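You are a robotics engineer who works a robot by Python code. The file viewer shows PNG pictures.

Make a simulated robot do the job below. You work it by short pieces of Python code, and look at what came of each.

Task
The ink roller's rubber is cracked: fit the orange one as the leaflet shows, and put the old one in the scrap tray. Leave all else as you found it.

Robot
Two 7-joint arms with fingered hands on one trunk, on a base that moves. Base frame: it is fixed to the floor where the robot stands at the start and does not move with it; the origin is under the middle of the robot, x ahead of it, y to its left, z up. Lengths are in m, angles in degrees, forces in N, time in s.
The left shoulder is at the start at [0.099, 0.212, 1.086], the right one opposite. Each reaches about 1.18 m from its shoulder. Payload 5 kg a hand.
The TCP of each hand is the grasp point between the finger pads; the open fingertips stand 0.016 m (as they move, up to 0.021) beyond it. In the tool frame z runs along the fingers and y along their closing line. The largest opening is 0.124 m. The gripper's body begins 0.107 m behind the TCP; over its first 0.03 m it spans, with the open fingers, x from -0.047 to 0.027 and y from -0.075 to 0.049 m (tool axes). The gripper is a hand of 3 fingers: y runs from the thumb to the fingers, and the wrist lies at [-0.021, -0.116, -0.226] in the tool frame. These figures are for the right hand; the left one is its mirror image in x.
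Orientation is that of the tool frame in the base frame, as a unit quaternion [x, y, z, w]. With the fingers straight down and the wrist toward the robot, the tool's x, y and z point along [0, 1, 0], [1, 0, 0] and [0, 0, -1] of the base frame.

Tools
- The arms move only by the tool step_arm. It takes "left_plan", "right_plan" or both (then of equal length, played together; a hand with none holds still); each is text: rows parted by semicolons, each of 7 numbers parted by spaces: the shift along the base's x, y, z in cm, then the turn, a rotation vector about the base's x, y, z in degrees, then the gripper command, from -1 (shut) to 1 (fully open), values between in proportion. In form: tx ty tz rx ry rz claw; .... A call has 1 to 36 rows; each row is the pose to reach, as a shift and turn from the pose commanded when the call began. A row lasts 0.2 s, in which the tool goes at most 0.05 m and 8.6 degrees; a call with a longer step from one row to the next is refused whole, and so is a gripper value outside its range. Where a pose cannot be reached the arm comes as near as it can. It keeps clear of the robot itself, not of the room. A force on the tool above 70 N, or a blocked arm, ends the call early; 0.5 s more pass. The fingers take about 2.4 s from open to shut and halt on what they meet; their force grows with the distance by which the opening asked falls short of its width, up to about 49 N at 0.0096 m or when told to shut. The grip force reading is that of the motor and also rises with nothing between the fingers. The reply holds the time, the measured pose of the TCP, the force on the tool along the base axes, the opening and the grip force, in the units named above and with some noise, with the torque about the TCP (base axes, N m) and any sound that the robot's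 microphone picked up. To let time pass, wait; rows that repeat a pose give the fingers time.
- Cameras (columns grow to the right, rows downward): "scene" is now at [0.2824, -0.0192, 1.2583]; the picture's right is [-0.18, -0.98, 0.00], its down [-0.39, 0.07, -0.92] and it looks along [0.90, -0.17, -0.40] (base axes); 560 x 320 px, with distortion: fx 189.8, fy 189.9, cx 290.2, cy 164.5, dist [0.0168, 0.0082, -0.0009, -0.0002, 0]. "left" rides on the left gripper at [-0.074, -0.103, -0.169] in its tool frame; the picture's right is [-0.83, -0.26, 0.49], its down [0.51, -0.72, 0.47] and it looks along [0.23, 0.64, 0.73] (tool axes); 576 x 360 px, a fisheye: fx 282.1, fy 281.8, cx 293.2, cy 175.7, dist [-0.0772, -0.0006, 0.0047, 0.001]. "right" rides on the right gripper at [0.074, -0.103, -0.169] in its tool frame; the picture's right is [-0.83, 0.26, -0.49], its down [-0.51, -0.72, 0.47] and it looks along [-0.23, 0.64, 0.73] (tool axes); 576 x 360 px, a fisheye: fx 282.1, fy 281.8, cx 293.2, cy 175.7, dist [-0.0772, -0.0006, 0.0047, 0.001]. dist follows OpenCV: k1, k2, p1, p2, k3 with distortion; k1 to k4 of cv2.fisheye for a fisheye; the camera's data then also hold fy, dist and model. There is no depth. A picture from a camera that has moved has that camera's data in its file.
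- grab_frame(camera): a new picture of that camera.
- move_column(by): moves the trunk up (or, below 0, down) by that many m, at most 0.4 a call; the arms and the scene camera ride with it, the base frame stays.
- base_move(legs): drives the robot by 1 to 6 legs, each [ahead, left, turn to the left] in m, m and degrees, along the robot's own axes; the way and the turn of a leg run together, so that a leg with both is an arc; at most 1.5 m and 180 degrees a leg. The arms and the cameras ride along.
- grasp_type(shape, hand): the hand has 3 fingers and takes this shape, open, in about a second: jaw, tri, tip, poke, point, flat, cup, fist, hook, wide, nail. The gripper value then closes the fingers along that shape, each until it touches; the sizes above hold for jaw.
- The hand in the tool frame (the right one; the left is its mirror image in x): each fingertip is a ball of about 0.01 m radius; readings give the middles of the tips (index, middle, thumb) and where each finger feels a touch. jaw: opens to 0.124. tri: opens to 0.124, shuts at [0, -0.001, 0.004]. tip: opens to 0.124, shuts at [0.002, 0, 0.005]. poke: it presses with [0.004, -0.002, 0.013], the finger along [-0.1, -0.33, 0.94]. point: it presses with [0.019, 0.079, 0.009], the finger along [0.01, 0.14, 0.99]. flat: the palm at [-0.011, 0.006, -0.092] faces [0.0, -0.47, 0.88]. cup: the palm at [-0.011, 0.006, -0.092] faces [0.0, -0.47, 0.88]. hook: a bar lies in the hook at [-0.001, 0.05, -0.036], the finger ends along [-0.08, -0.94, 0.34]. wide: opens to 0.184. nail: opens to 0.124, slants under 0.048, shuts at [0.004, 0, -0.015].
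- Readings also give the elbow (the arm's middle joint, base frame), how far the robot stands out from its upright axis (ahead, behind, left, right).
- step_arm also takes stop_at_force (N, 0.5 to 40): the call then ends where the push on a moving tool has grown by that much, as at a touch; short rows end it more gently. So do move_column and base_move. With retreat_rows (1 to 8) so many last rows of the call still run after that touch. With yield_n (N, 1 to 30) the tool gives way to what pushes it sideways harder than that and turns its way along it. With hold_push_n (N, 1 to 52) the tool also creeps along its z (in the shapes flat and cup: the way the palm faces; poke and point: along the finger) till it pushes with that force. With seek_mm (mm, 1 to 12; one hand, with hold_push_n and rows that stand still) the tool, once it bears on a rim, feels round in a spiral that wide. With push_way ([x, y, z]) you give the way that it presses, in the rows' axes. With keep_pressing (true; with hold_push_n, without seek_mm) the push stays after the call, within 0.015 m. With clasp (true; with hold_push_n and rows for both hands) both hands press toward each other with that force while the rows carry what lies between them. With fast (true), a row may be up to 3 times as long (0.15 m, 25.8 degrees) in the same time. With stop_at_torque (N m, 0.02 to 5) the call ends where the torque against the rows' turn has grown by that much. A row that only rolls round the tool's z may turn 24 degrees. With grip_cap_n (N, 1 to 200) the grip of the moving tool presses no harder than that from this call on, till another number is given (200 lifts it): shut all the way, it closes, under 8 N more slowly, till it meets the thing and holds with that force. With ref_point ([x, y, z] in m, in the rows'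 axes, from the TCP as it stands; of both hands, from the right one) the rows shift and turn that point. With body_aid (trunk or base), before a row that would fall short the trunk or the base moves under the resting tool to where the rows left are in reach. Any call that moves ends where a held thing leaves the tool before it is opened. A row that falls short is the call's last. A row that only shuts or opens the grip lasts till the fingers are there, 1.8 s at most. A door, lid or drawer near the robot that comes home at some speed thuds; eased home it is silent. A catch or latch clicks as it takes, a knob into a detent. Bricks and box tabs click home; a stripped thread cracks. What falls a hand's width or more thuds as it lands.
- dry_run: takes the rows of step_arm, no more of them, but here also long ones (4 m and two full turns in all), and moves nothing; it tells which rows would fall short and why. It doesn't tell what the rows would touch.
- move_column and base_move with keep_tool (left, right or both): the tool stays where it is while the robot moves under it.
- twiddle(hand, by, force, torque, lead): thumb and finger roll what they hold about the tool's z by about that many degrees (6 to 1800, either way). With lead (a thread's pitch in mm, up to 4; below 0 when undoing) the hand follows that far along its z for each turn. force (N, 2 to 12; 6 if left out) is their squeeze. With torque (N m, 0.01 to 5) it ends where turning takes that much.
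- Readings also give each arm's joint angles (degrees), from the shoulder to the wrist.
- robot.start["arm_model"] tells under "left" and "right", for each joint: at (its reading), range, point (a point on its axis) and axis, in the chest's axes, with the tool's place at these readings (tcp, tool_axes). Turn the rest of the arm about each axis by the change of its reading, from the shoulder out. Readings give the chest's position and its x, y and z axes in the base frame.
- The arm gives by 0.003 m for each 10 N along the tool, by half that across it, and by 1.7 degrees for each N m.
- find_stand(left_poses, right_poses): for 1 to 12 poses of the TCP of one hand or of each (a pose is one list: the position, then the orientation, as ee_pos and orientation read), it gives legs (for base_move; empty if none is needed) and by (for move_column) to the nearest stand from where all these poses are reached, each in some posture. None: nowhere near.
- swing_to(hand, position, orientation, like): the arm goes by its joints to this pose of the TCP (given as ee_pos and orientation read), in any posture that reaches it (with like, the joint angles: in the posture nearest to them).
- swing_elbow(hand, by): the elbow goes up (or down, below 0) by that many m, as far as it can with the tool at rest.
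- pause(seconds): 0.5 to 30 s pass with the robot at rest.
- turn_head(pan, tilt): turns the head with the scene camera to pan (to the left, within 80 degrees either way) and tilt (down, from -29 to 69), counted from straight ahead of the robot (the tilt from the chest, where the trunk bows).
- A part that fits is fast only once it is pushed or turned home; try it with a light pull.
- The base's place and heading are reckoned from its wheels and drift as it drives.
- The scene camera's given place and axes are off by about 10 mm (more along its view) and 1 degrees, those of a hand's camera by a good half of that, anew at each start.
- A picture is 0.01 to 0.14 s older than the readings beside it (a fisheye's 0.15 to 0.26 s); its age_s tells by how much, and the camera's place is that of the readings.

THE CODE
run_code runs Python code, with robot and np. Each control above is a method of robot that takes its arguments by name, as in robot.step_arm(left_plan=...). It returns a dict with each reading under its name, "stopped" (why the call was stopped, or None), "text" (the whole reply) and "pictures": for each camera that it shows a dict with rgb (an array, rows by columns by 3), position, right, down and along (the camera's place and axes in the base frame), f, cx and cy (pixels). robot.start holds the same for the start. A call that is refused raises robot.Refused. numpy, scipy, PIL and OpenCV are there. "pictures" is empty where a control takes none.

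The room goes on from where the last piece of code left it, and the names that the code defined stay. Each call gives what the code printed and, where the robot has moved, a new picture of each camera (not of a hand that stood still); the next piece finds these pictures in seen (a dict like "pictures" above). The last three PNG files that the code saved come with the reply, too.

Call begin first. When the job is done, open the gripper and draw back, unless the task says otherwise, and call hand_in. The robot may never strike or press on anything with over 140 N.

Request:
begin()

```text
The code runs in /workdir/runs/start0.
t: 0.0
left_ee_pos: [0.7138, 0.1463, 1.1568]
left_orientation: [0.707, 0.707, 0.0, 0.0]
left_contact_force: [-0.2, -0.2, 0.2]
left_moment: [0.01, -0.01, 0.0]
left_gripper_width: 0.1236
left_grasp_force: 0.1
left_shape: jaw
left_fingertips: [[-0.0091, 0.0707, 0.0045], [0.0165, 0.0714, 0.0052], [0.0003, -0.072, 0.0027]]
left_joint angles: [122.7, 37.3, -45.1, 110.7, 64.4, -115.2, 55.0]
left_elbow: [0.4966, 0.4842, 1.0836]
right_ee_pos: [0.5776, -0.3813, 1.1537]
right_orientation: [0.707, 0.707, 0.0, 0.0]
right_contact_force: [-0.5, 0.6, -0.2]
right_moment: [0.02, 0.01, -0.01]
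right_gripper_width: 0.1236
right_grasp_force: 0.1
right_shape: jaw
right_fingertips: [[0.0095, 0.0704, 0.0043], [-0.0156, 0.0708, 0.005], [-0.0001, -0.0719, 0.0022]]
right_joint angles: [43.3, 111.8, 21.5, 122.7, 100.9, -71.6, 40.5]
right_elbow: [0.1096, -0.6507, 1.2826]
trunk travel left (down, up): [-0.275, 0.288]
robot x, y, heading: [-0.001, -0.0013, 0.2]
stands out: [0.81, 0.297, 0.575, 0.746]
chest position: [0.0828, 0.0009, 1.0981]
chest axes: [[0.8074, 0.0, -0.59], [0.0, 1.0, 0.0], [0.59, 0.0, 0.8074]]
head pan, tilt: [-10.4, 23.5]
at 0 s; pictures: scene, right, left
```

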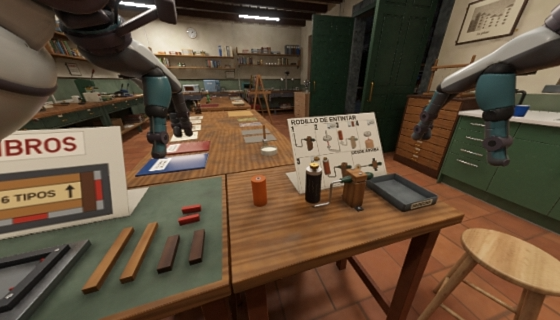

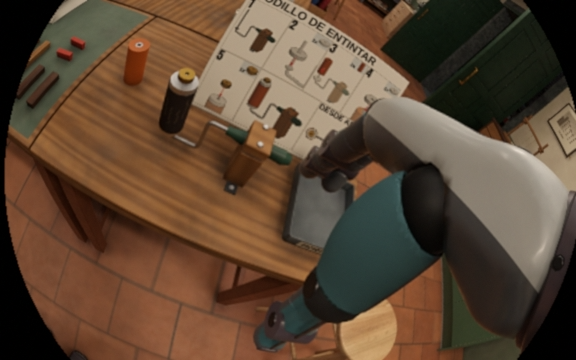

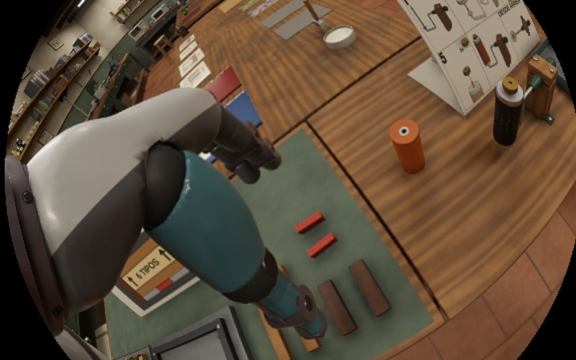

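```python
import numpy as np, cv2
from PIL import Image
print(robot.start.keys())
for k,p in robot.start['pictures'].items():
    print(k,{a:(b if a!='rgb' else b.shape) for a,b in p.items()})
def crop(p,box,s,name):
    im=Image.fromarray(p['rgb']).crop(box)
    im=im.resize((im.width*s,im.height*s),Image.BICUBIC); im.save(name)
crop(robot.start['pictures']['right'],(100,0,420,220),4,'a.png')
crop(robot.start['pictures']['scene'],(230,100,450,230),5,'b.png')
print(robot.start['arm_model'])
```

```text
dict_keys(['stopped', 'text', 't', 'left_ee_pos', 'left_orientation', 'left_contact_force', 'left_moment', 'left_gripper_width', 'left_grasp_force', 'left_shape', 'left_fingertips', 'left_joint angles', 'left_elbow', 'right_ee_pos', 'right_orientation', 'right_contact_force', 'right_moment', 'right_gripper_width', 'right_grasp_force', 'right_shape', 'right_fingertips', 'right_joint angles', 'right_elbow', 'trunk travel left (down, up)', 'robot x, y, heading', 'stands out', 'chest position', 'chest axes', 'head pan, tilt', 'pictures', 'arm_model'])
scene {'position': array([ 0.2824, -0.0192,  1.2583]), 'right': array([-0.1803, -0.9836,  0.    ]), 'down': array([-0.392 ,  0.0719, -0.9172]), 'along': array([ 0.9021, -0.1654, -0.3985]), 'f': 189.8, 'cx': 290.2, 'cy': 164.5, 'fy': 189.9, 'dist': array([ 0.0168,  0.0082, -0.0009, -0.0002,  0.    ]), 'model': 'radial', 'age_s': 0.038, 'rgb': (320, 560, 3)}
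right {'position': array([ 0.4742, -0.3092,  1.3229]), 'right': array([ 0.2624, -0.8303,  0.4915]), 'down': array([-0.7209, -0.5073, -0.4721]), 'along': array([ 0.6414, -0.2304, -0.7318]), 'f': 282.1, 'cx': 293.2, 'cy': 175.7, 'fy': 281.8, 'dist': array([-0.0772, -0.0006,  0.0047,  0.001 ]), 'model': 'fisheye', 'age_s': 0.231, 'rgb': (360, 576, 3)}
left {'position': array([0.6111, 0.0723, 1.3279]), 'right': array([-0.2625, -0.8302, -0.4919]), 'down': array([-0.7208,  0.5076, -0.472 ]), 'along': array([ 0.6415,  0.2307, -0.7315]), 'f': 282.1, 'cx': 293.2, 'cy': 175.7, 'fy': 281.8, 'dist': array([-0.0772, -0.0006,  0.0047,  0.001 ]), 'model': 'fisheye', 'age_s': 0.163, 'rgb': (360, 576, 3)}
{'left': {'at': [122.74, 37.26, -45.06, 110.72, 64.45, -115.17, 55.0], 'range': [[-66.0, 170.0], [-23.0, 147.0], [-147.0, 147.0], [2.0, 144.0], [-164.0, 164.0], [-115.0, 115.0], [-172.0, 172.0]], 'point': [[0.02, 0.1279, 0.0], [0.02, 0.2117, 0.0], [0.1161, 0.2986, 0.0618], [0.3395, 0.4812, 0.2356], [0.3254, 0.3896, 0.3482], [0.2482, 0.167, 0.5344], [0.3008, 0.167, 0.5185]], 'axis': [[0.0, -1.0, 0.0], [-0.5409, 0.0, 0.8411], [-0.6694, -0.6055, -0.4304], [0.7426, -0.5621, -0.3641], [0.257, 0.7412, -0.6202], [-0.2376, -0.5736, -0.7839], [-0.9571, 0.0006, 0.2897]], 'slides': [False, False, False, False, False, False, False], 'tcp': [0.4747, 0.1455, 0.4206], 'tool_axes': [[0.0006, 1.0, -0.0002], [0.8074, -0.0004, 0.59], [0.59, -0.0005, -0.8074]]}, 'right': {'at': [43.31, 111.77, 21.55, 122.75, 100.92, -71.62, 40.53], 'range': [[-66.0, 170.0], [-23.0, 147.0], [-147.0, 147.0], [2.0, 144.0], [-164.0, 164.0], [-115.0, 115.0], [-172.0, 172.0]], 'point': [[0.02, -0.128, 0.0], [0.02, -0.2117, 0.0], [-0.0165, -0.345, 0.0387], [-0.0858, -0.6511, 0.1609], [-0.0128, -0.5894, 0.271], [0.1404, -0.4041, 0.451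], [0.193, -0.4041, 0.4351]], 'axis': [[0.0, -1.0, 0.0], [-0.7277, 0.0, -0.6859], [-0.2544, -0.9287, 0.2699], [-0.8597, 0.3449, 0.3766], [0.5101, 0.6169, 0.5994], [0.1879, -0.7599, 0.6222], [0.9574, 0.0002, -0.2889]], 'slides': [False, False, False, False, False, False, False], 'tcp': [0.367, -0.3827, 0.3374], 'tool_axes': [[-0.0003, 1.0, -0.0002], [0.8069, 0.0003, 0.5907], [0.5907, 0.0, -0.8069]]}}
at 0 s; pictures: a.png, b.png
```

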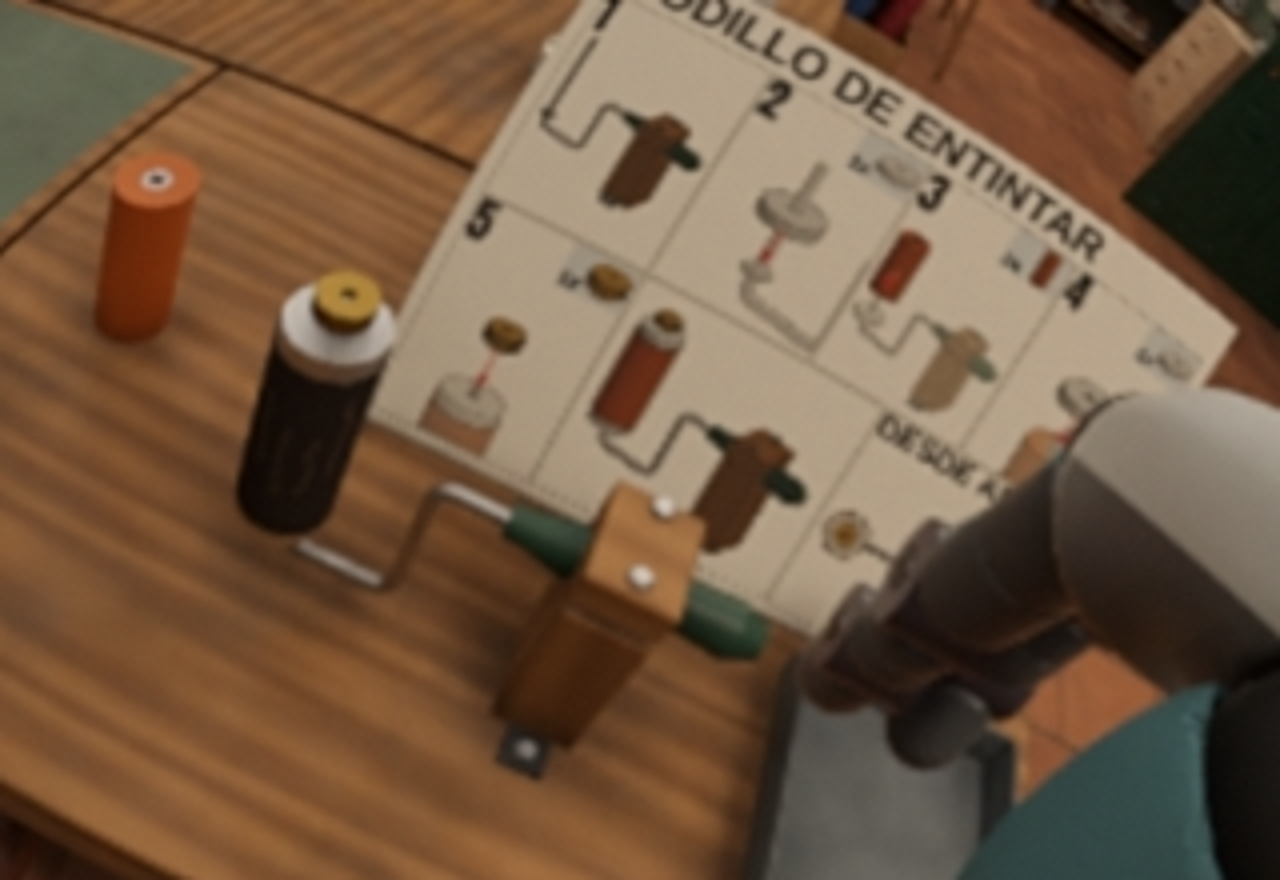

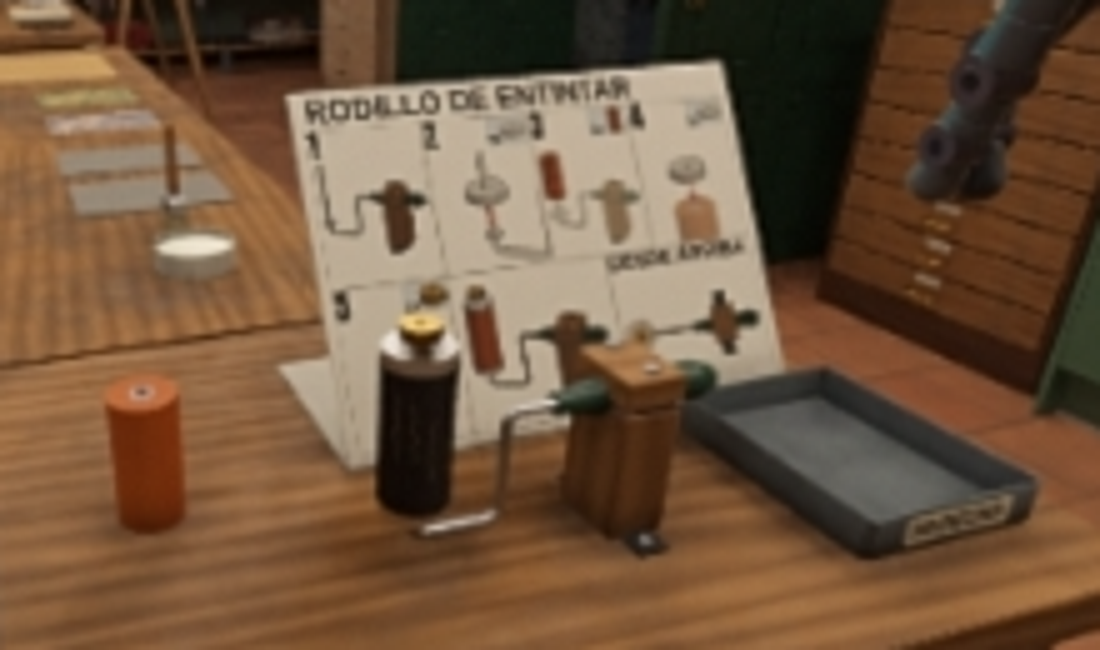

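```python
from scipy.spatial.transform import Rotation as R
def Kof(p): return np.array([[p['f'],0,p['cx']],[0,p.get('fy',p['f']),p['cy']],[0,0,1.]])
def Rc(p): return np.array([p['right'],p['down'],p['along']]).T
def ray(p,u,v):
    pt=np.array([[[u,v]]],float)
    if p['model']=='fisheye': n=cv2.fisheye.undistortPoints(pt,Kof(p),np.array(p['dist'],float))[0,0]
    else: n=cv2.undistortPoints(pt,Kof(p),np.array(p['dist'],float))[0,0]
    d=Rc(p)@np.array([n[0],n[1],1.]); return np.array(p['position']),d/np.linalg.norm(d)
def proj(p,X):
    X=np.atleast_2d(X); c=(X-p['position'])@Rc(p)
    if p['model']=='fisheye':
        r=np.hypot(c[:,0],c[:,1]); th=np.arctan2(r,c[:,2]); k=p['dist']
        td=th*(1+k[0]*th**2+k[1]*th**4+k[2]*th**6+k[3]*th**8)
        s=td/np.maximum(r,1e-12)
        return np.c_[p['f']*c[:,0]*s+p['cx'],p['fy']*c[:,1]*s+p['cy']]
    return cv2.projectPoints(c.reshape(-1,1,3),np.zeros(3),np.zeros(3),Kof(p),np.array(p['dist'],float))[0][:,0]
def tri(obs):
    A=np.zeros((3,3));b=np.zeros(3);rs=[]
    for p,u,v in obs:
        o,d=ray(p,u,v);M=np.eye(3)-np.outer(d,d);A+=M;b+=M@o;rs.append((o,d))
    X=np.linalg.solve(A,b)
    return X,[round(float(np.linalg.norm(np.cross(X-o,d))),4) for o,d in rs]
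def onz(p,u,v,z):
    o,d=ray(p,u,v);return o+d*(z-o[2])/d[2]
P=robot.start['pictures']
np.set_printoptions(precision=4,suppress=True)
print('nut',tri([(P['right'],187,73.5),(P['left'],510,82),(P['scene'],314.4,164.5)]))
print('orange',tri([(P['right'],139,44.7),(P['left'],404,131),(P['scene'],258.4,178.3)]))
print('screw',tri([(P['right'],231.5,187),(P['left'],550,119),(P['scene'],359.3,208)]))
crop(P['left'],(360,0,576,200),5,'a.png')
```

```text
nut (array([ 0.7956, -0.1857,  1.0336]), [0.0053, 0.0088, 0.0075])
orange (array([ 0.8808, -0.0133,  0.9597]), [0.0065, 0.0087, 0.0088])
screw (array([ 0.7732, -0.3483,  0.8632]), [0.0049, 0.0071, 0.0039])
at 0 s; pictures: a.png
```

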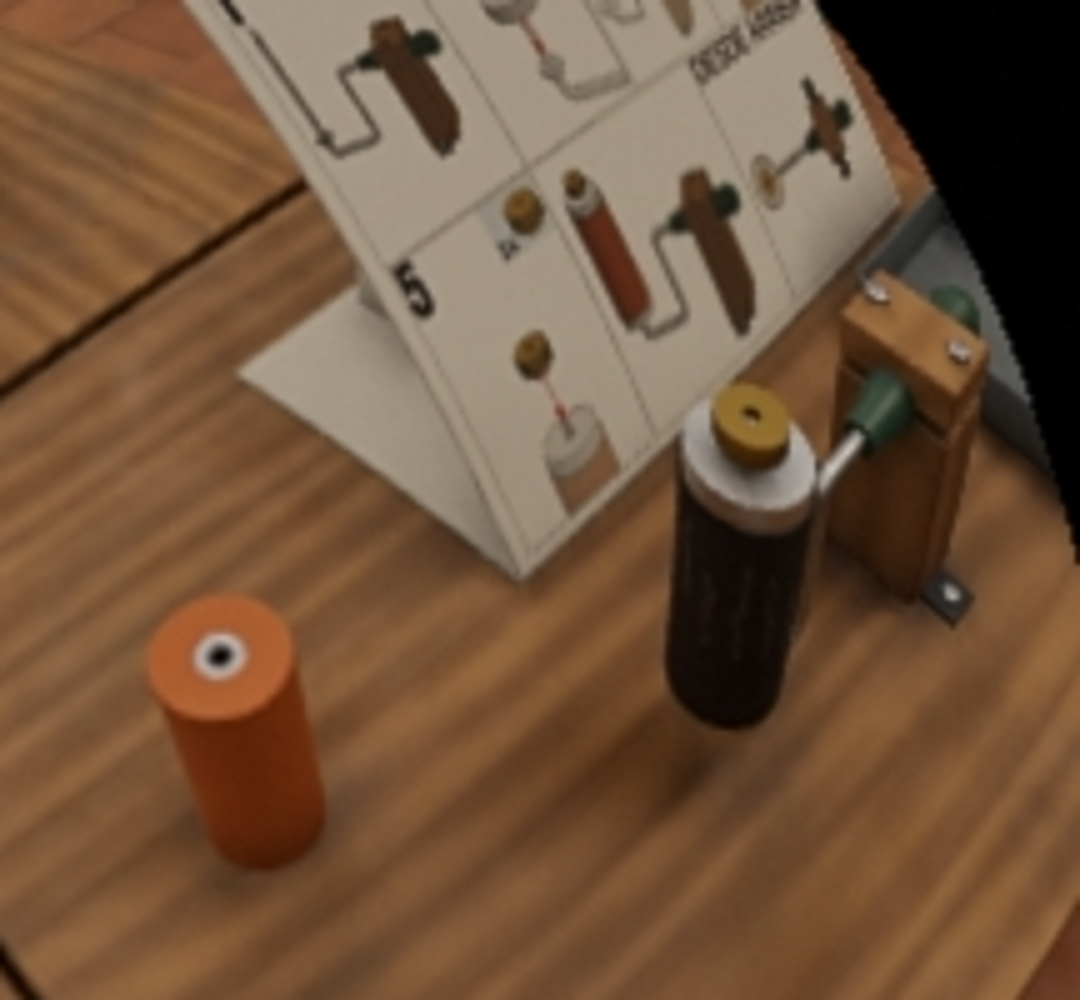

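```python
print('leaf BL',tri([(P['right'],193,104),(P['left'],464.5,115.5),(P['scene'],300,194)]))
print('leaf TR',tri([(P['right'],409.5,82),(P['scene'],374.5,112.4)]))
print('leaf BR',onz(P['left'],540,41,0.86),onz(P['scene'],387.5,174,0.86))
print('tray',[onz(P['scene'],230+u/5,100+v/5,0.88) for u,v in[(682,398),(825,368),(1037,475),(868,528)]])
print('edge',[onz(P['scene'],u,v,0.86) for u,v in[(232,290),(464,216)]])
last=dict(robot.start)
Q0=R.from_quat([0.70710678,0.70710678,0,0])
cmd={h:[np.array(last[h+'_ee_pos']),R.from_quat(last[h+'_orientation'])] for h in('left','right')}
grip={'left':1.0,'right':1.0}
def upd(r):
    global last
    last=r; return r
def resync(h):
    cmd[h]=[np.array(last[h+'_ee_pos']),R.from_quat(last[h+'_orientation'])]
def show(r,h):
    print('t',r['t'],'stop',r['stopped'],'pos',r[h+'_ee_pos'],'q',r[h+'_orientation'],'F',r[h+'_contact_force'],'M',r[h+'_moment'],'w',r[h+'_gripper_width'],'gf',r[h+'_grasp_force'],'J',r[h+'_joint angles'])
def rows(h,pos=None,rot=None,g=None,step=0.03,astep=6,hold=1,n=None):
    p0,r0=cmd[h]
    pos=p0 if pos is None else np.array(pos,float); rot=r0 if rot is None else rot
    g=grip[h] if g is None else g
    d=pos-p0; rv=(rot*r0.inv()).as_rotvec(degrees=True)
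    if n is None: n=max(1,int(np.ceil(np.linalg.norm(d)/step)),int(np.ceil(np.linalg.norm(rv)/astep)))
    L=[list(d*100*i/n)+list(rv*i/n)+[g] for i in range(1,n+1)]
    L+=[L[-1]]*hold
    return ';'.join(' '.join('%.4f'%x for x in l) for l in L),pos,rot,g
def go(h,pos=None,rot=None,g=None,step=0.03,astep=6,hold=1,n=None,quiet=False,**kw):
    plan,pos,rot,g=rows(h,pos,rot,g,step,astep,hold,n)
    r=upd(robot.step_arm(**{h+'_plan':plan},**kw)); grip[h]=g
    err=np.linalg.norm(np.array(r[h+'_ee_pos'])-pos)
    if r['stopped'] or err>0.005 or 'hold_push_n' in kw or 'yield_n' in kw: resync(h)
    else: cmd[h]=[pos,rot]
    if not quiet: show(r,h)
    return r
def dry(h,pos=None,rot=None):
    plan,*_=rows(h,pos,rot,hold=0); print(robot.dry_run(**{h+'_plan':plan})['text'])
def rz(a): return R.from_euler('z',a,degrees=True)
def ry(a): return R.from_euler('y',a,degrees=True)
def rx(a): return R.from_euler('x',a,degrees=True)
shots={}
def shot(name,cam):
    r=robot.grab_frame(camera=cam); p=r['pictures'][cam]; p=dict(p)
    p['read']={k:v for k,v in r.items() if k not in('pictures','text')}
    shots[name]=p; return p
dry('right',[0.74,-0.40,1.10],ry(-25)*Q0)
p=shot('r0','right');print(p['read'].keys())
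```

```text
leaf BL (array([ 0.915 , -0.1749,  0.8526]), [0.0031, 0.0064, 0.0048])
leaf TR (array([ 1.1087, -0.5706,  1.1258]), [0.0006, 0.0006])
leaf BR [ 0.97   -0.6018  0.86  ] [ 0.9909 -0.6141  0.86  ]
tray [array([ 0.9234, -0.4634,  0.88  ]), array([ 0.953 , -0.6195,  0.88  ]), array([ 0.7699, -0.6496,  0.88  ]), array([ 0.7336, -0.4848,  0.88  ])]
edge [array([0.5615, 0.0526, 0.86  ]), array([ 0.6762, -0.6567,  0.86  ])]
every row is in reach
right fingertips at the last pose, as now bent (base frame): [[0.807, -0.392, 1.127], [0.807, -0.417, 1.126], [0.676, -0.401, 1.068]]
dict_keys(['stopped', 'taken'])
at 0 s; pictures: scene
```

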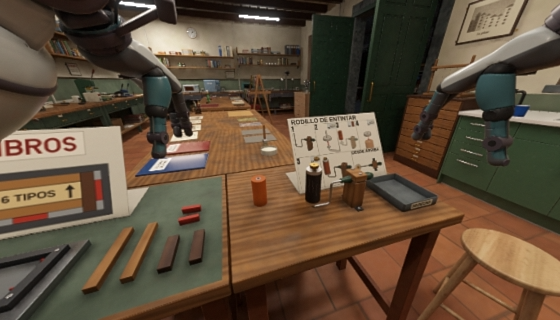

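```python
def shot(name,cam):
    r=robot.grab_frame(camera=cam); p=dict(r['pictures'][cam])
    if cam!='scene':
        p['tcp']=np.array(last[cam+'_ee_pos']); p['q']=np.array(last[cam+'_orientation'])
    shots[name]=p; return p
r=go('right',[0.83,-0.53,1.11],rz(-15)*ry(-28)*Q0,hold=3)
p=shot('r1','right')
crop(p,(0,0,400,250),4,'a.png')
```

```text
t 3.0 stop None pos [0.8328, -0.5331, 1.1124] q [0.769, 0.591, 0.147, 0.194] F [0.9, 0.2, -0.2] M [0.02, -0.01, 0.01] w 0.1235 gf 0.0 J [16.0, 115.5, 23.0, 103.8, 56.6, -41.0, 66.7]
at 3 s; pictures: scene, right, a.png
```

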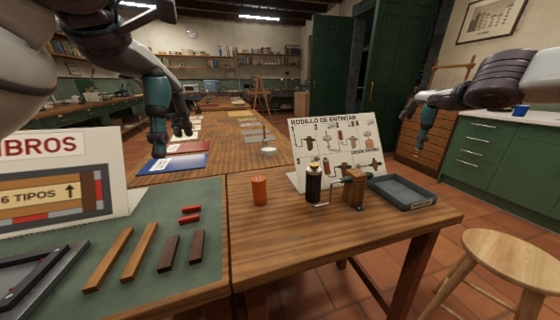

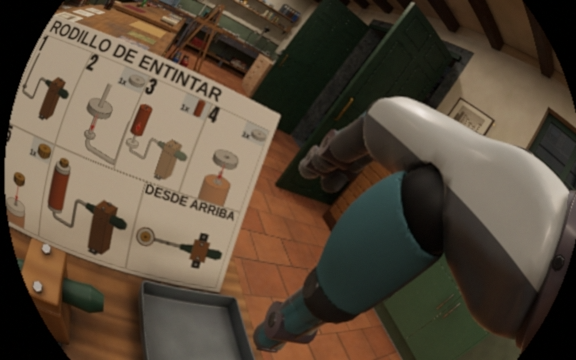

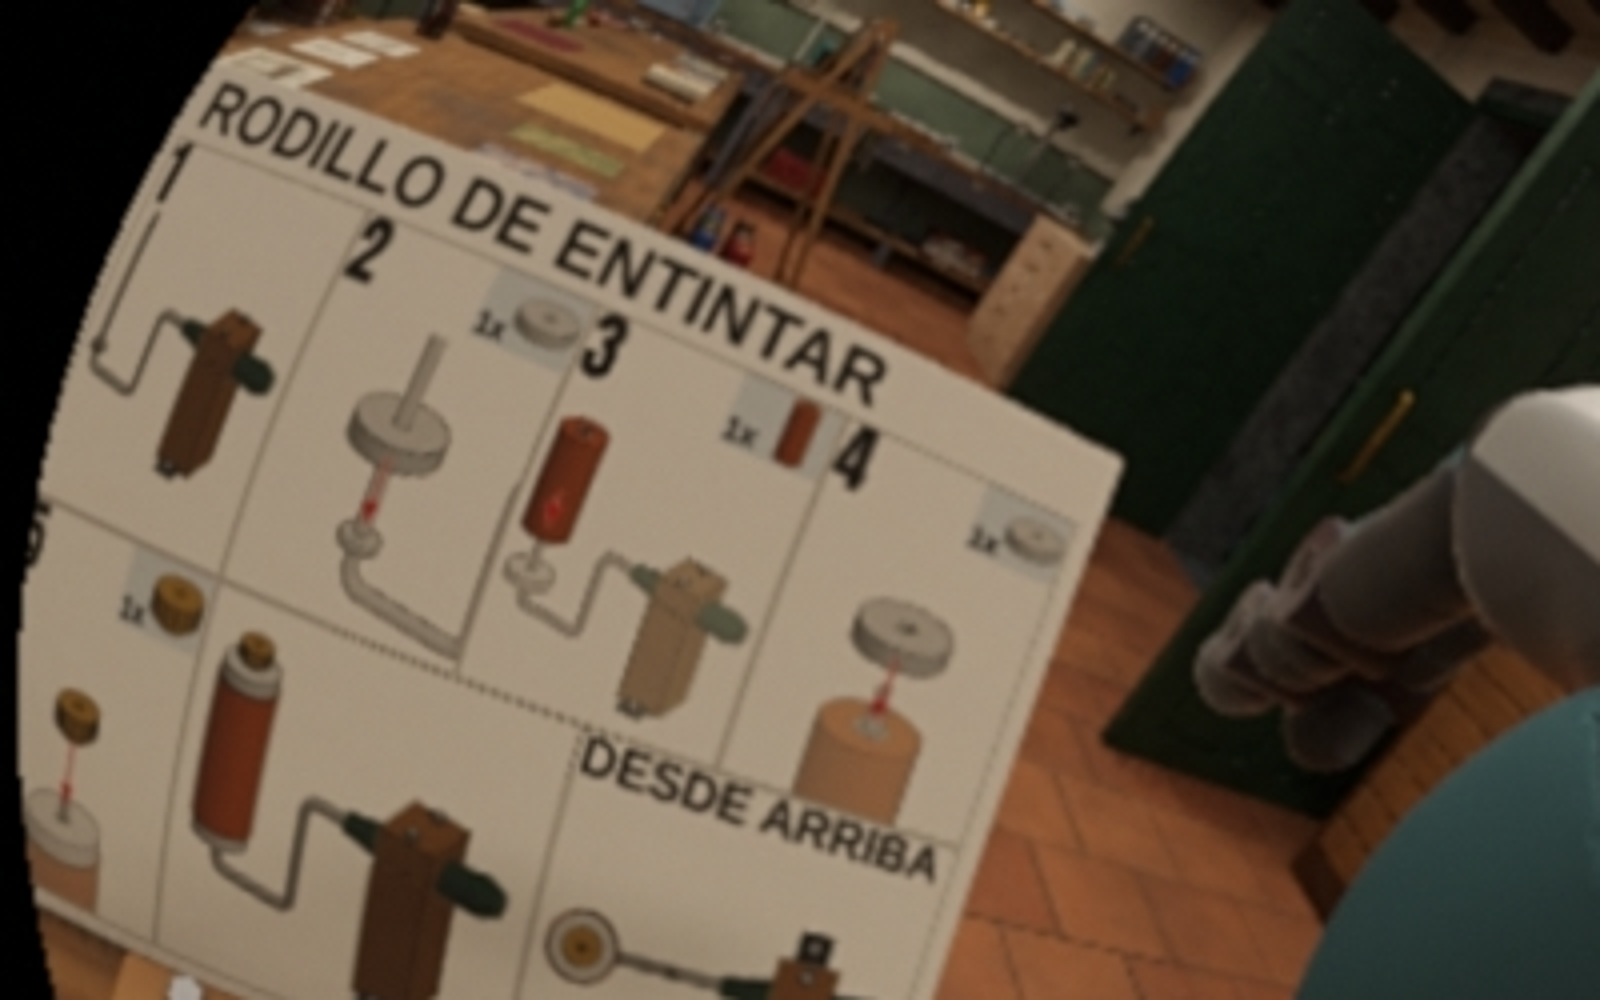

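```python
r=go('right',[0.76,-0.30,1.10],rz(10)*ry(-20)*Q0,hold=3)
p=shot('r2','right')
crop(p,(0,0,320,300),4,'a.png')
```

```text
t 5.4 stop None pos [0.7589, -0.2989, 1.0986] q [0.634, 0.754, 0.132, 0.113] F [-0.8, -0.3, 0.0] M [0.0, -0.02, 0.03] w 0.1235 gf 0.1 J [16.5, 122.9, 27.9, 118.4, 74.0, -35.4, 56.6]
at 5 s; pictures: scene, right, a.png
```

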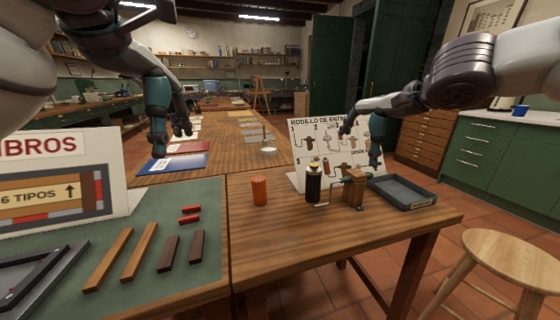

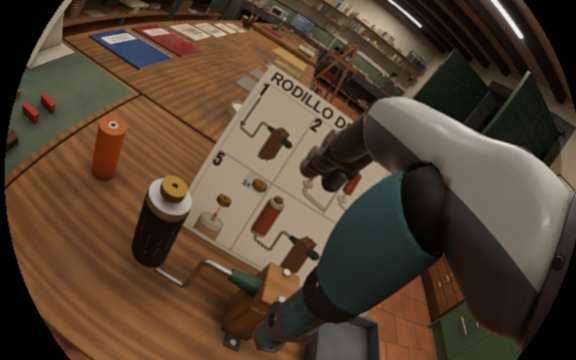

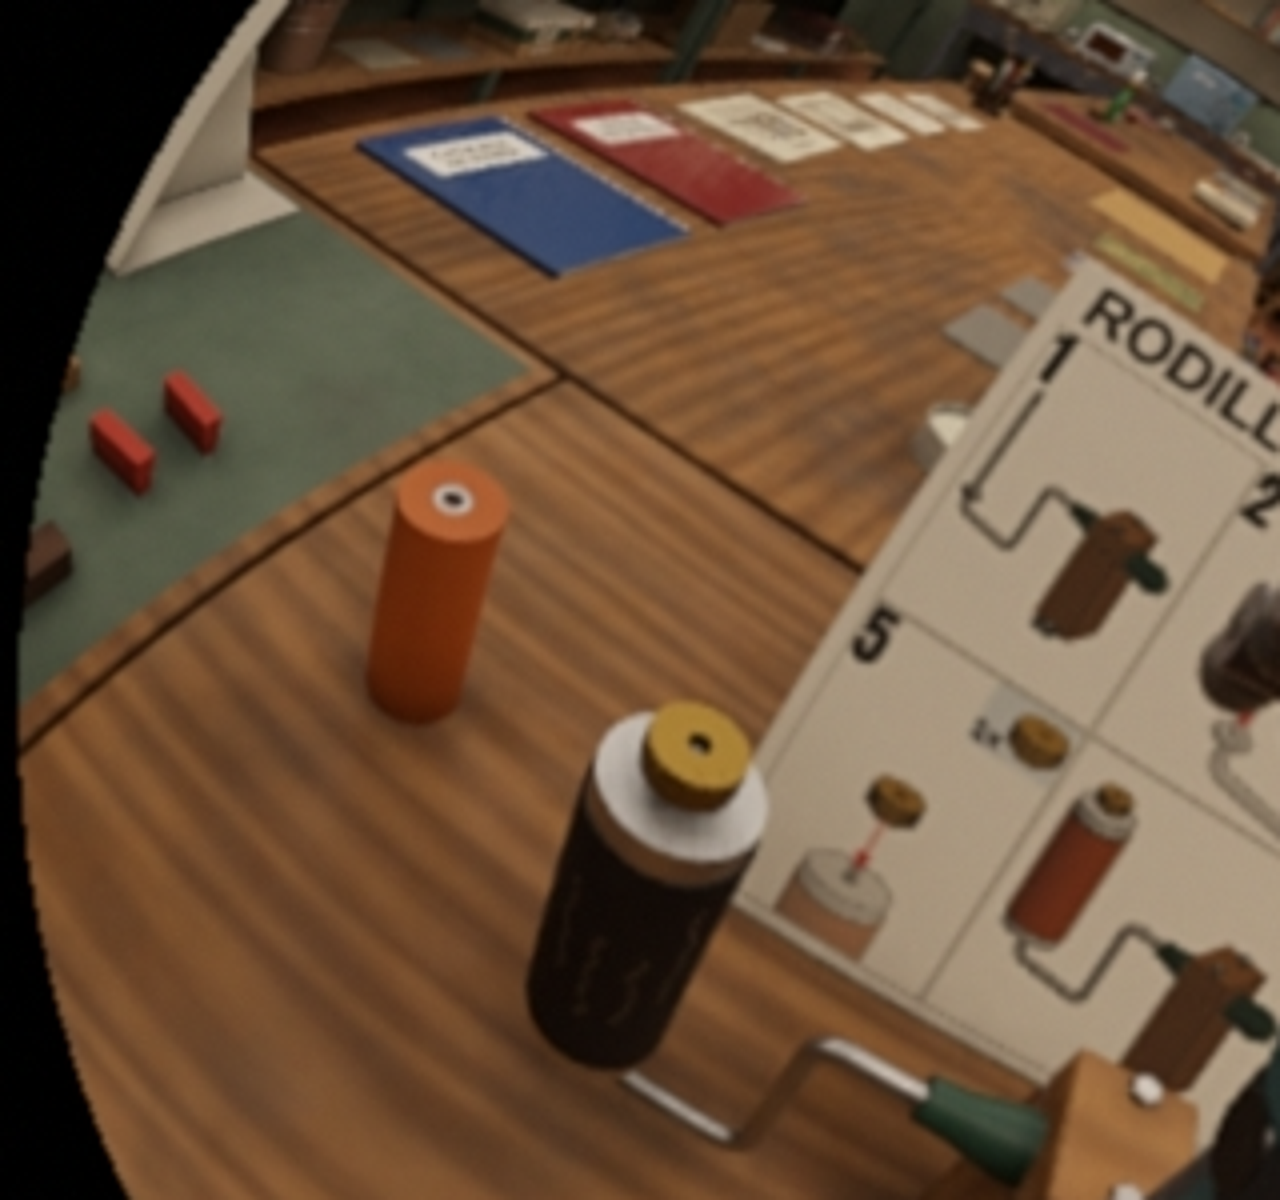

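```python
views=[([0.78,-0.23,1.11],rz(0)*Q0),([0.80,-0.22,1.10],rz(45)*Q0),([0.83,-0.20,1.11],rz(80)*Q0),([0.82,-0.10,1.09],rz(30)*Q0),([0.80,-0.20,1.09],rz(-30)*Q0)]
for v in views: dry('right',*v)
```

```text
every row is in reach
right fingertips at the last pose, as now bent (base frame): [[0.852, -0.222, 1.106], [0.853, -0.247, 1.105], [0.709, -0.231, 1.108]]
every row is in reach
right fingertips at the last pose, as now bent (base frame): [[0.844, -0.165, 1.096], [0.863, -0.182, 1.095], [0.75, -0.272, 1.098]]
every row is in reach
right fingertips at the last pose, as now bent (base frame): [[0.834, -0.13, 1.106], [0.859, -0.133, 1.105], [0.818, -0.272, 1.108]]
every row is in reach
right fingertips at the last pose, as now bent (base frame): [[0.878, -0.058, 1.086], [0.891, -0.079, 1.085], [0.758, -0.137, 1.088]]
every row is in reach
right fingertips at the last pose, as now bent (base frame): [[0.867, -0.229, 1.086], [0.855, -0.251, 1.085], [0.738, -0.165, 1.088]]
at 5 s; pictures: scene
```

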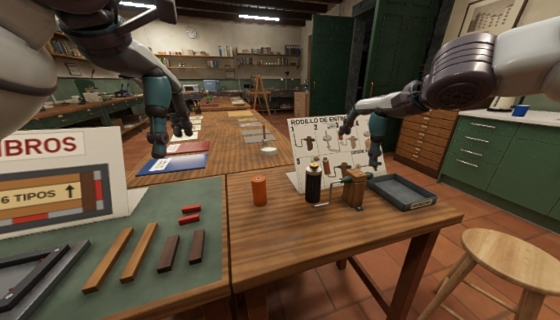

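```python
for i,v in enumerate(views):
    r=go('right',*v,hold=4)
    robot.pause(seconds=0.5)
    upd(robot.pause(seconds=0.5))
    shot('c%d'%i,'right')
ims=[shots['c%d'%i]['rgb'] for i in range(5)]+[shots['r2']['rgb']]
Image.fromarray(np.vstack([np.hstack(ims[0:2]),np.hstack(ims[2:4]),np.hstack(ims[4:6])])).save('a.png')
for i in range(5):
    p=shots['c%d'%i]; Rt=R.from_quat(p['q']).as_matrix()
    print(p['tcp'],Rt.T@(p['position']-p['tcp']),Rt.T@p['along'])
```

```text
t 7.3 stop None pos [0.7809, -0.2301, 1.1094] q [0.708, 0.706, 0.002, -0.001] F [0.2, 0.4, -0.3] M [0.0, -0.01, 0.01] w 0.1235 gf 0.0 J [6.1, 138.6, 39.4, 104.9, 100.3, -52.8, 52.5]
t 10.8 stop None pos [0.8007, -0.2205, 1.1017] q [0.381, 0.924, 0.001, 0.001] F [-0.5, 0.1, -0.1] M [0.0, -0.01, 0.03] w 0.1235 gf 0.1 J [-12.2, 130.5, 59.5, 92.9, 121.8, -55.3, -10.3]
t 13.9 stop None pos [0.8304, -0.2027, 1.1084] q [0.088, 0.996, 0.002, 0.001] F [-0.3, 1.2, 0.0] M [0.02, 0.05, 0.01] w 0.1235 gf 0.1 J [-24.9, 138.0, 72.1, 73.5, 138.6, -74.2, -52.4]
t 17.6 stop None pos [0.8197, -0.1019, 1.09] q [0.499, 0.867, 0.001, 0.002] F [-0.7, 0.0, 0.1] M [-0.01, -0.02, 0.01] w 0.1235 gf 0.2 J [-11.6, 142.4, 57.9, 95.4, 108.6, -49.3, 22.1]
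t 21.5 stop None pos [0.7999, -0.2008, 1.0904] q [0.865, 0.502, 0.001, 0.003] F [0.4, -0.7, 0.3] M [0.01, -0.02, 0.01] w 0.1235 gf 0.1 J [-8.7, 141.2, 57.6, 102.3, 85.3, -79.1, 87.4]
[ 0.781  -0.2302  1.1093] [ 0.0747 -0.1054 -0.1685] [-0.2332  0.6397  0.7323]
[ 0.8008 -0.2205  1.1016] [ 0.0746 -0.104  -0.1683] [-0.2338  0.6405  0.7315]
[ 0.8302 -0.2029  1.1086] [ 0.0745 -0.1027 -0.1692] [-0.2324  0.6416  0.7311]
[ 0.8197 -0.1021  1.09  ] [ 0.0733 -0.1022 -0.1692] [-0.2297  0.6406  0.7328]
[ 0.8001 -0.2009  1.0902] [ 0.0724 -0.1041 -0.1687] [-0.2292  0.6405  0.733 ]
at 23 s; pictures: scene, right, a.png
```

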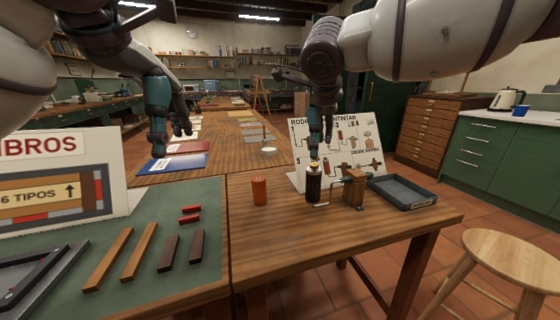

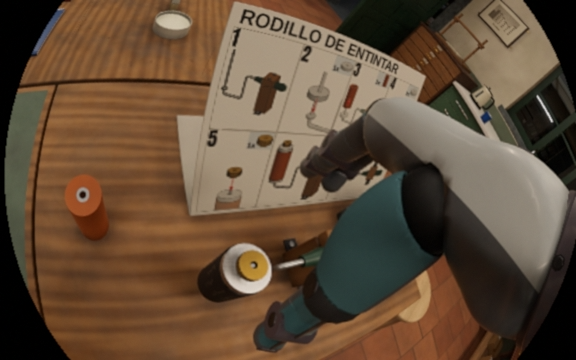

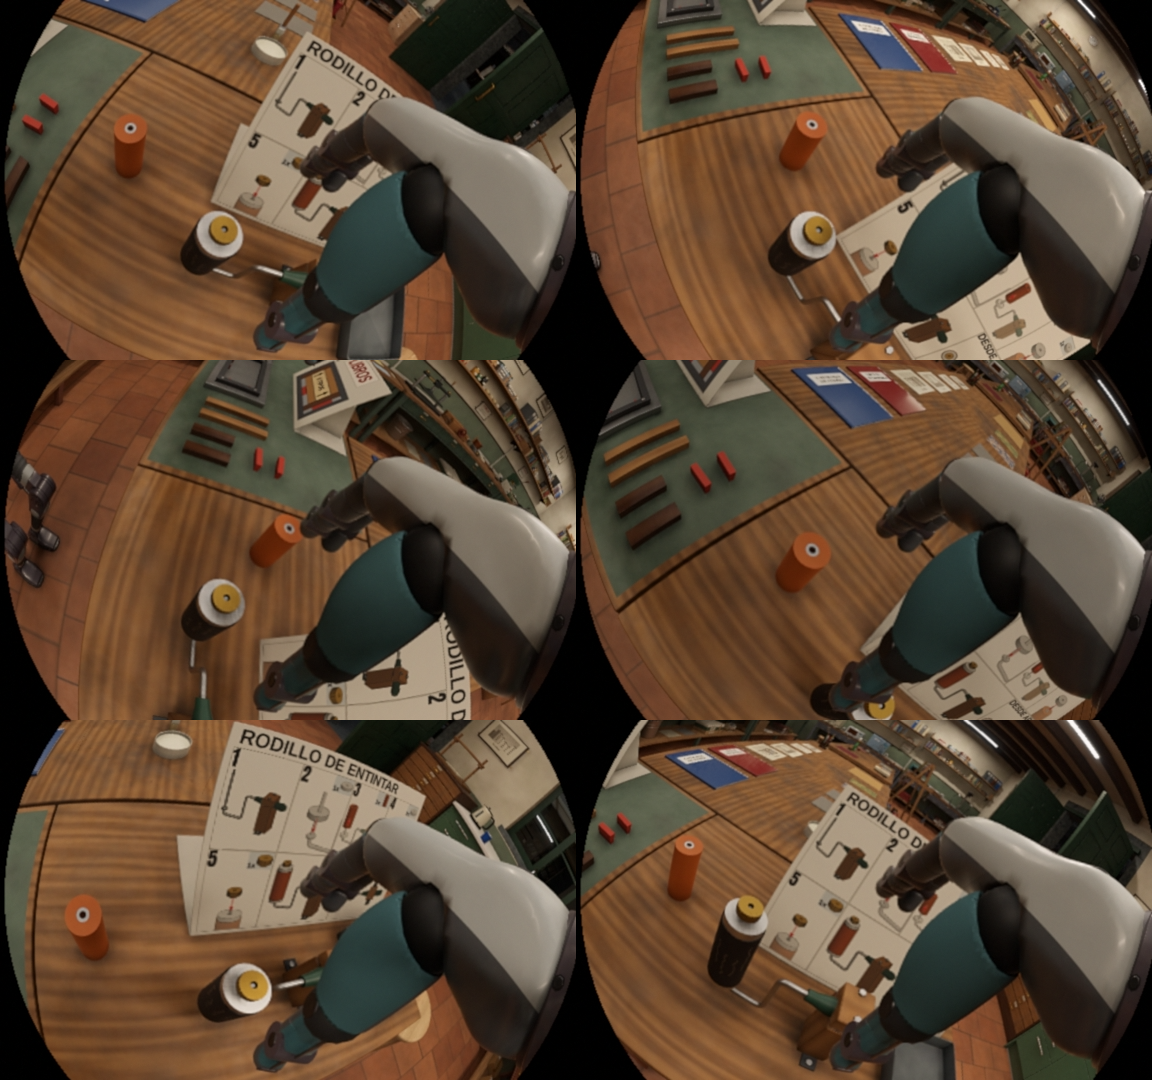

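```python
def tiles(items,half=24,s=7,cols=4,name='a.png',marks=None):
    T=[]
    for i,(p,u,v) in enumerate(items):
        u0,v0=int(round(u))-half,int(round(v))-half
        im=np.array(Image.fromarray(p['rgb']).crop((u0,v0,u0+2*half,v0+2*half)).resize((2*half*s,2*half*s),Image.BICUBIC))
        if marks is not None:
            for m in np.atleast_2d(marks[i]):
                cv2.circle(im,(int((m[0]-u0+.5)*s),int((m[1]-v0+.5)*s)),2,(0,255,0),-1)
        cv2.putText(im,'%d,%d'%(u0,v0),(2,14),0,0.5,(0,255,255),1); T.append(im)
    while len(T)%cols: T.append(np.zeros_like(T[0]))
    Image.fromarray(np.vstack([np.hstack(T[i:i+cols]) for i in range(0,len(T),cols)])).save(name)
nut0={'c0':(225,230),'c1':(243,230),'c2':(226,237),'c4':(254,266),'r2':(174.5,185.5)}
or0={'c0':(130.5,128),'c1':(237,125),'c2':(289,168),'c3':(236,190),'c4':(82.5,195),'r2':(113,124.5)}
def darkc(p,u,v,rad=3.2):
    g=p['rgb'].astype(float).mean(2); yy,xx=np.mgrid[:g.shape[0],:g.shape[1]]
    for _ in range(6):
        m=np.hypot(xx-u,yy-v)<rad
        t=np.percentile(g[m],60); w=np.clip(t-g,0,None)*m
        u,v=(w*xx).sum()/w.sum(),(w*yy).sum()/w.sum()
    return u,v
orc={k:darkc(shots[k],*v) for k,v in or0.items()}
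def yellowc(p,u,v,rad=22):
    im=cv2.resize(p['rgb'],None,fx=4,fy=4,interpolation=cv2.INTER_CUBIC).astype(float)
    yy,xx=np.mgrid[:im.shape[0],:im.shape[1]]; d=np.hypot((xx+.5)/4-.5-u,(yy+.5)/4-.5-v)
    sc=im[...,1]-im[...,2]
    ref=np.median(sc[(d>4)&(d<7)])
    m=((sc>0.78*ref)&(d<rad)).astype(np.uint8)
    c=max(cv2.findContours(m,cv2.RETR_EXTERNAL,cv2.CHAIN_APPROX_NONE)[0],key=cv2.contourArea)
    (a,b),(w,h),an=cv2.fitEllipse(c)
    return ((a+.5)/4-.5,(b+.5)/4-.5),(w/4,h/4),(c[:,0]+.5)/4-.5
nutc={};mk=[]
for k,v in nut0.items():
    c,wh,ct=yellowc(shots[k],*v);nutc[k]=c;print(k,c,wh);mk.append(np.vstack([c,ct[::12]]))
tiles([(shots[k],*v) for k,v in nutc.items()]+[(shots[k],*v) for k,v in orc.items()],marks=mk+list(orc.values()))
print(tri([(shots[k],*v) for k,v in nutc.items()]),tri([(shots[k],*v) for k,v in orc.items()]))
```

```text
c0 (223.5662384033203, 229.05307006835938) (23.842546463012695, 26.88072967529297)
c1 (241.40963745117188, 229.3313446044922) (24.113801956176758, 26.58684539794922)
c2 (225.61302185058594, 237.56040954589844) (24.063602447509766, 26.914113998413086)
c4 (253.13021850585938, 265.203125) (25.9144229888916, 28.41542625427246)
r2 (174.3872833251953, 185.76608276367188) (18.127294540405273, 25.24204444885254)
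(array([ 0.7919, -0.188 ,  1.0247]), [0.0017, 0.0017, 0.0039, 0.003, 0.0036]) (array([ 0.8811, -0.0104,  0.9511]), [0.0032, 0.0012, 0.0038, 0.0059, 0.0033, 0.004])
at 23 s; pictures: a.png
```

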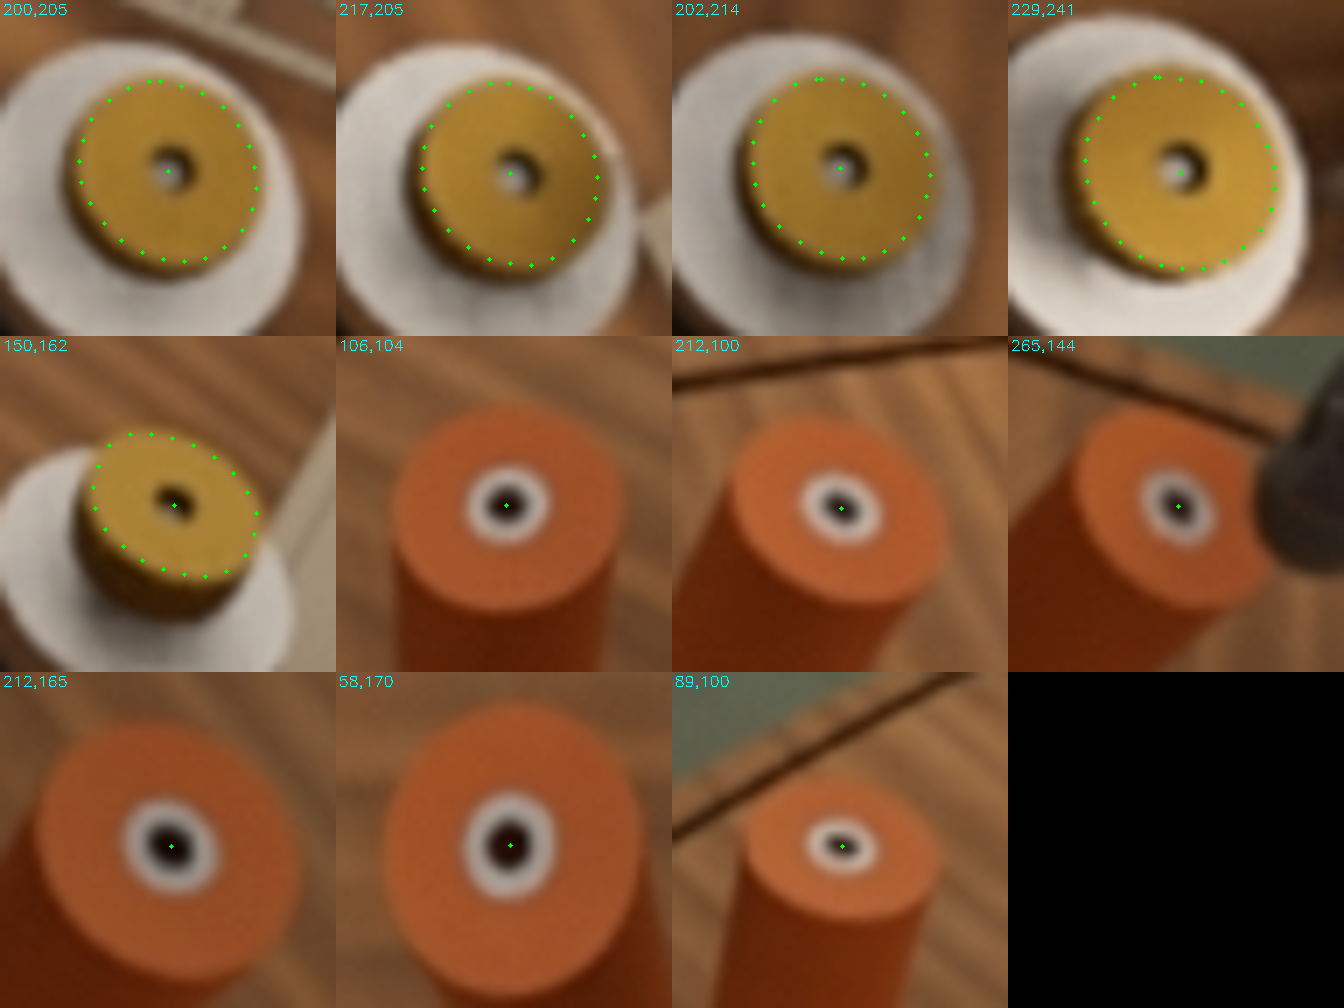

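```python
from scipy.optimize import least_squares
nutc={'c0':(224.1,228.8),'c1':(242.4,229.2),'c2':(225.9,237.4),'c4':(253.5,264.5),'r2':(174.5,185.4)}
def corr(p,x):
    q=dict(p); M=Rc(p); U,_,Vt=np.linalg.svd(M); M=U@Vt
    q['position']=np.array(p['position'])+M@x[:3]; M2=M@R.from_rotvec(x[3:6]).as_matrix()
    q['right'],q['down'],q['along']=M2.T; return q
def handmask(cam):
    m=np.ones((360,576),np.uint8)*255
    poly=np.array([[290,165],[370,88],[420,88],[576,170],[576,360],[245,360],[245,320],[300,270],[320,215]])
    yy,xx=np.mgrid[:360,:576]; m[np.hypot(xx-293,yy-176)>272]=0
    if cam=='left': poly[:,0]=586-poly[:,0]; poly[poly[:,0]<11,0]=0
    cv2.fillPoly(m,[poly],0); return m
sift=cv2.SIFT_create(contrastThreshold=0.015)
def feats(p,cam):
    g=cv2.cvtColor(p['rgb'],cv2.COLOR_RGB2GRAY); k,d=sift.detectAndCompute(g,handmask(cam))
    return np.array([a.pt for a in k])-0.25,d
def matches(names,cam):
    F={n:feats(shots[n],cam) for n in names}; out=[]
    bf=cv2.BFMatcher()
    for i,a in enumerate(names):
        for b in names[i+1:]:
            for m,n in bf.knnMatch(F[a][1],F[b][1],k=2):
                if m.distance<0.7*n.distance:
                    ua,ub=F[a][0][m.queryIdx],F[b][0][m.trainIdx]
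                    X,res=tri([(shots[a],*ua),(shots[b],*ub)])
                    dd=np.linalg.norm(X-shots[a]['position'])
                    if res[0]/dd<0.015 and 0.15<dd<1.2 and 0.8<X[2]<1.2: out.append((a,b,ua,ub))
    return out
def nrm(p,uv):
    n=cv2.fisheye.undistortPoints(np.array([[uv]],float),Kof(p),np.array(p['dist'],float))[0,0]
    d=np.array([n[0],n[1],1]);return d/np.linalg.norm(d)
def usetcp(p,cam):
    q=dict(p); s=1 if cam=='right' else -1
    Rt=R.from_quat(p['q']).as_matrix()
    q['position']=p['tcp']+Rt@MN[cam][0]; q['right'],q['down'],q['along']=(Rt@MN[cam][1]).T
    return q
MN={}
for cam in('left','right'):
    p=P[cam]; Rt=R.from_quat(robot.start[cam+'_orientation']).as_matrix()
    MN[cam]=(Rt.T@(p['position']-np.array(robot.start[cam+'_ee_pos'])),Rt.T@Rc(p))
print(MN)
def calib(names,M,tracks,src):
    A=np.array([nrm(shots[a],ua) for a,b,ua,ub in M]);B=np.array([nrm(shots[b],ub) for a,b,ua,ub in M])
    ia=np.array([names.index(m[0]) for m in M]);ib=np.array([names.index(m[1]) for m in M])
    def cams(x): return {n:corr(corr(src[n],x[:6]),x[6+6*i:12+6*i]) for i,n in enumerate(names)}
    def f(x):
        C=cams(x); O=np.array([C[n]['position'] for n in names]);Rs=np.array([Rc(C[n]) for n in names])
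        da=np.einsum('nij,nj->ni',Rs[ia],A);db=np.einsum('nij,nj->ni',Rs[ib],B);t=O[ib]-O[ia]
        e=np.einsum('ni,ni->n',np.cross(da,db),t)/np.sqrt(np.sum(np.cross(t,da)**2,1)+np.sum(np.cross(t,db)**2,1))*282/0.4
        e=np.sign(e)*np.sqrt(2*np.log1p(e**2/2))
        out=[e,x[:3]/0.005,x[3:6]/0.01,(x[6:].reshape(-1,6)/np.array([.0007]*3+[.002]*3)).ravel()]
        for T in tracks:
            X,_=tri([(C[k],*v) for k,v in T.items()])
            out+=[(proj(C[k],X)[0]-v)/0.25 for k,v in T.items()]
        return np.concatenate(out)
    s=least_squares(f,np.zeros(6+6*len(names)),x_scale=0.001)
    cov=np.linalg.inv(s.jac.T@s.jac)
    print('cost',s.cost,'mount',s.x[:6],'sd',np.sqrt(np.diag(cov))[:6]); print(s.x[6:].reshape(-1,6))
    C=cams(s.x)
    for T in tracks: print(tri([(C[k],*v) for k,v in T.items()]))
    return s.x[:6],C
names=['r1','r2','c0','c1','c2','c3','c4']
M=matches(names,'right');print(len(M))
xr,C=calib(names,M,[nutc,orc],shots)
xr2,C2=calib(names,M,[nutc,orc],{n:usetcp(shots[n],'right') for n in names})
```

```text
{'left': (array([-0.074 , -0.1027, -0.1711]), array([[-0.8302,  0.5076,  0.2307],
       [-0.2625, -0.7208,  0.6415],
       [ 0.4919,  0.472 ,  0.7315]])), 'right': (array([ 0.0721, -0.1034, -0.1692]), array([[-0.8303, -0.5073, -0.2304],
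       [ 0.2624, -0.7209,  0.6414],
       [-0.4915,  0.4721,  0.7318]]))}
1302
cost 457.5557619995684 mount [-0.0018 -0.0055  0.0102 -0.0067  0.0094 -0.0042] sd [0.001  0.0014 0.0016 0.002  0.0021 0.0022]
[[ 0.0005  0.0002 -0.0002 -0.0009  0.0001  0.0008]
 [-0.0003 -0.0004  0.0005  0.0002 -0.0002 -0.0011]
 [ 0.0004 -0.      0.0005  0.0014 -0.0004  0.0009]
 [ 0.0001  0.0001 -0.     -0.      0.0005 -0.    ]
 [ 0.0002 -0.0003 -0.     -0.0006  0.0001  0.0011]
 [-0.0007  0.0006 -0.0004  0.0004  0.0007  0.    ]
 [-0.0003 -0.0002 -0.0002 -0.0008 -0.0005 -0.0019]]
(array([ 0.7945, -0.1871,  1.0338]), [0.0001, 0.0001, 0.0, 0.0001, 0.0002])
(array([ 0.8814, -0.0171,  0.9592]), [0.0002, 0.0001, 0.0001, 0.0001, 0.0001, 0.0001])
cost 456.0918022888305 mount [-0.0025 -0.0057  0.0107 -0.0075  0.008  -0.0061] sd [0.001  0.0014 0.0016 0.002  0.0021 0.0022]
[[ 0.0001 -0.0001 -0.     -0.0001 -0.0004  0.0007]
 [ 0.0003 -0.0003  0.0001  0.0001  0.0003 -0.0009]
 [-0.0004  0.0003 -0.     -0.0004  0.0003 -0.0011]
 [-0.0002  0.0006 -0.     -0.001   0.0016  0.0008]
 [ 0.0004 -0.0005 -0.0003  0.001   0.0002  0.0002]
 [-0.0001 -0.0001  0.0003  0.0004 -0.0003  0.0003]
 [-0.     -0.0001  0.0002 -0.0003 -0.0013 -0.0003]]
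(array([ 0.7954, -0.188 ,  1.0337]), [0.0001, 0.0002, 0.0, 0.0002, 0.0002])
(array([ 0.8815, -0.018 ,  0.9588]), [0.0002, 0.0001, 0.0001, 0.0002, 0.0001, 0.0001])
at 23 s; pictures: none, as the robot has not moved
```

```python
XM={'right':xr}
def cam(name,c='right'): return corr(shots[name],XM[c])
NUT=np.array([0.7947,-0.1874,1.0337]); ORG=np.array([0.8814,-0.0173,0.959])
r=go('right',[0.79,-0.26,1.13],Q0,hold=1)
lv=[([0.76,0.02,1.12],rz(-20)*ry(-15)*Q0),([0.76,-0.01,1.03],rz(-30)*ry(-40)*Q0),([0.74,-0.06,1.00],rz(-25)*ry(-55)*Q0)]
for v in lv: dry('left',*v)
```

```text
t 24.2 stop None pos [0.791, -0.2608, 1.1271] q [0.707, 0.707, -0.001, 0.003] F [0.7, -0.2, -0.1] M [-0.04, 0.01, 0.0] w 0.1235 gf 0.1 J [-8.4, 128.5, 62.2, 101.5, 90.8, -68.3, 48.5]
every row is in reach
left fingertips at the last pose, as now bent (base frame): [[0.823, -0.013, 1.135], [0.832, 0.01, 1.134], [0.696, 0.043, 1.1]]
every row is in reach
left fingertips at the last pose, as now bent (base frame): [[0.805, -0.047, 1.073], [0.818, -0.026, 1.073], [0.714, 0.016, 0.983]]
every row is in reach
left fingertips at the last pose, as now bent (base frame): [[0.777, -0.088, 1.057], [0.788, -0.065, 1.056], [0.705, -0.044, 0.941]]
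at 24 s; pictures: scene, right
```

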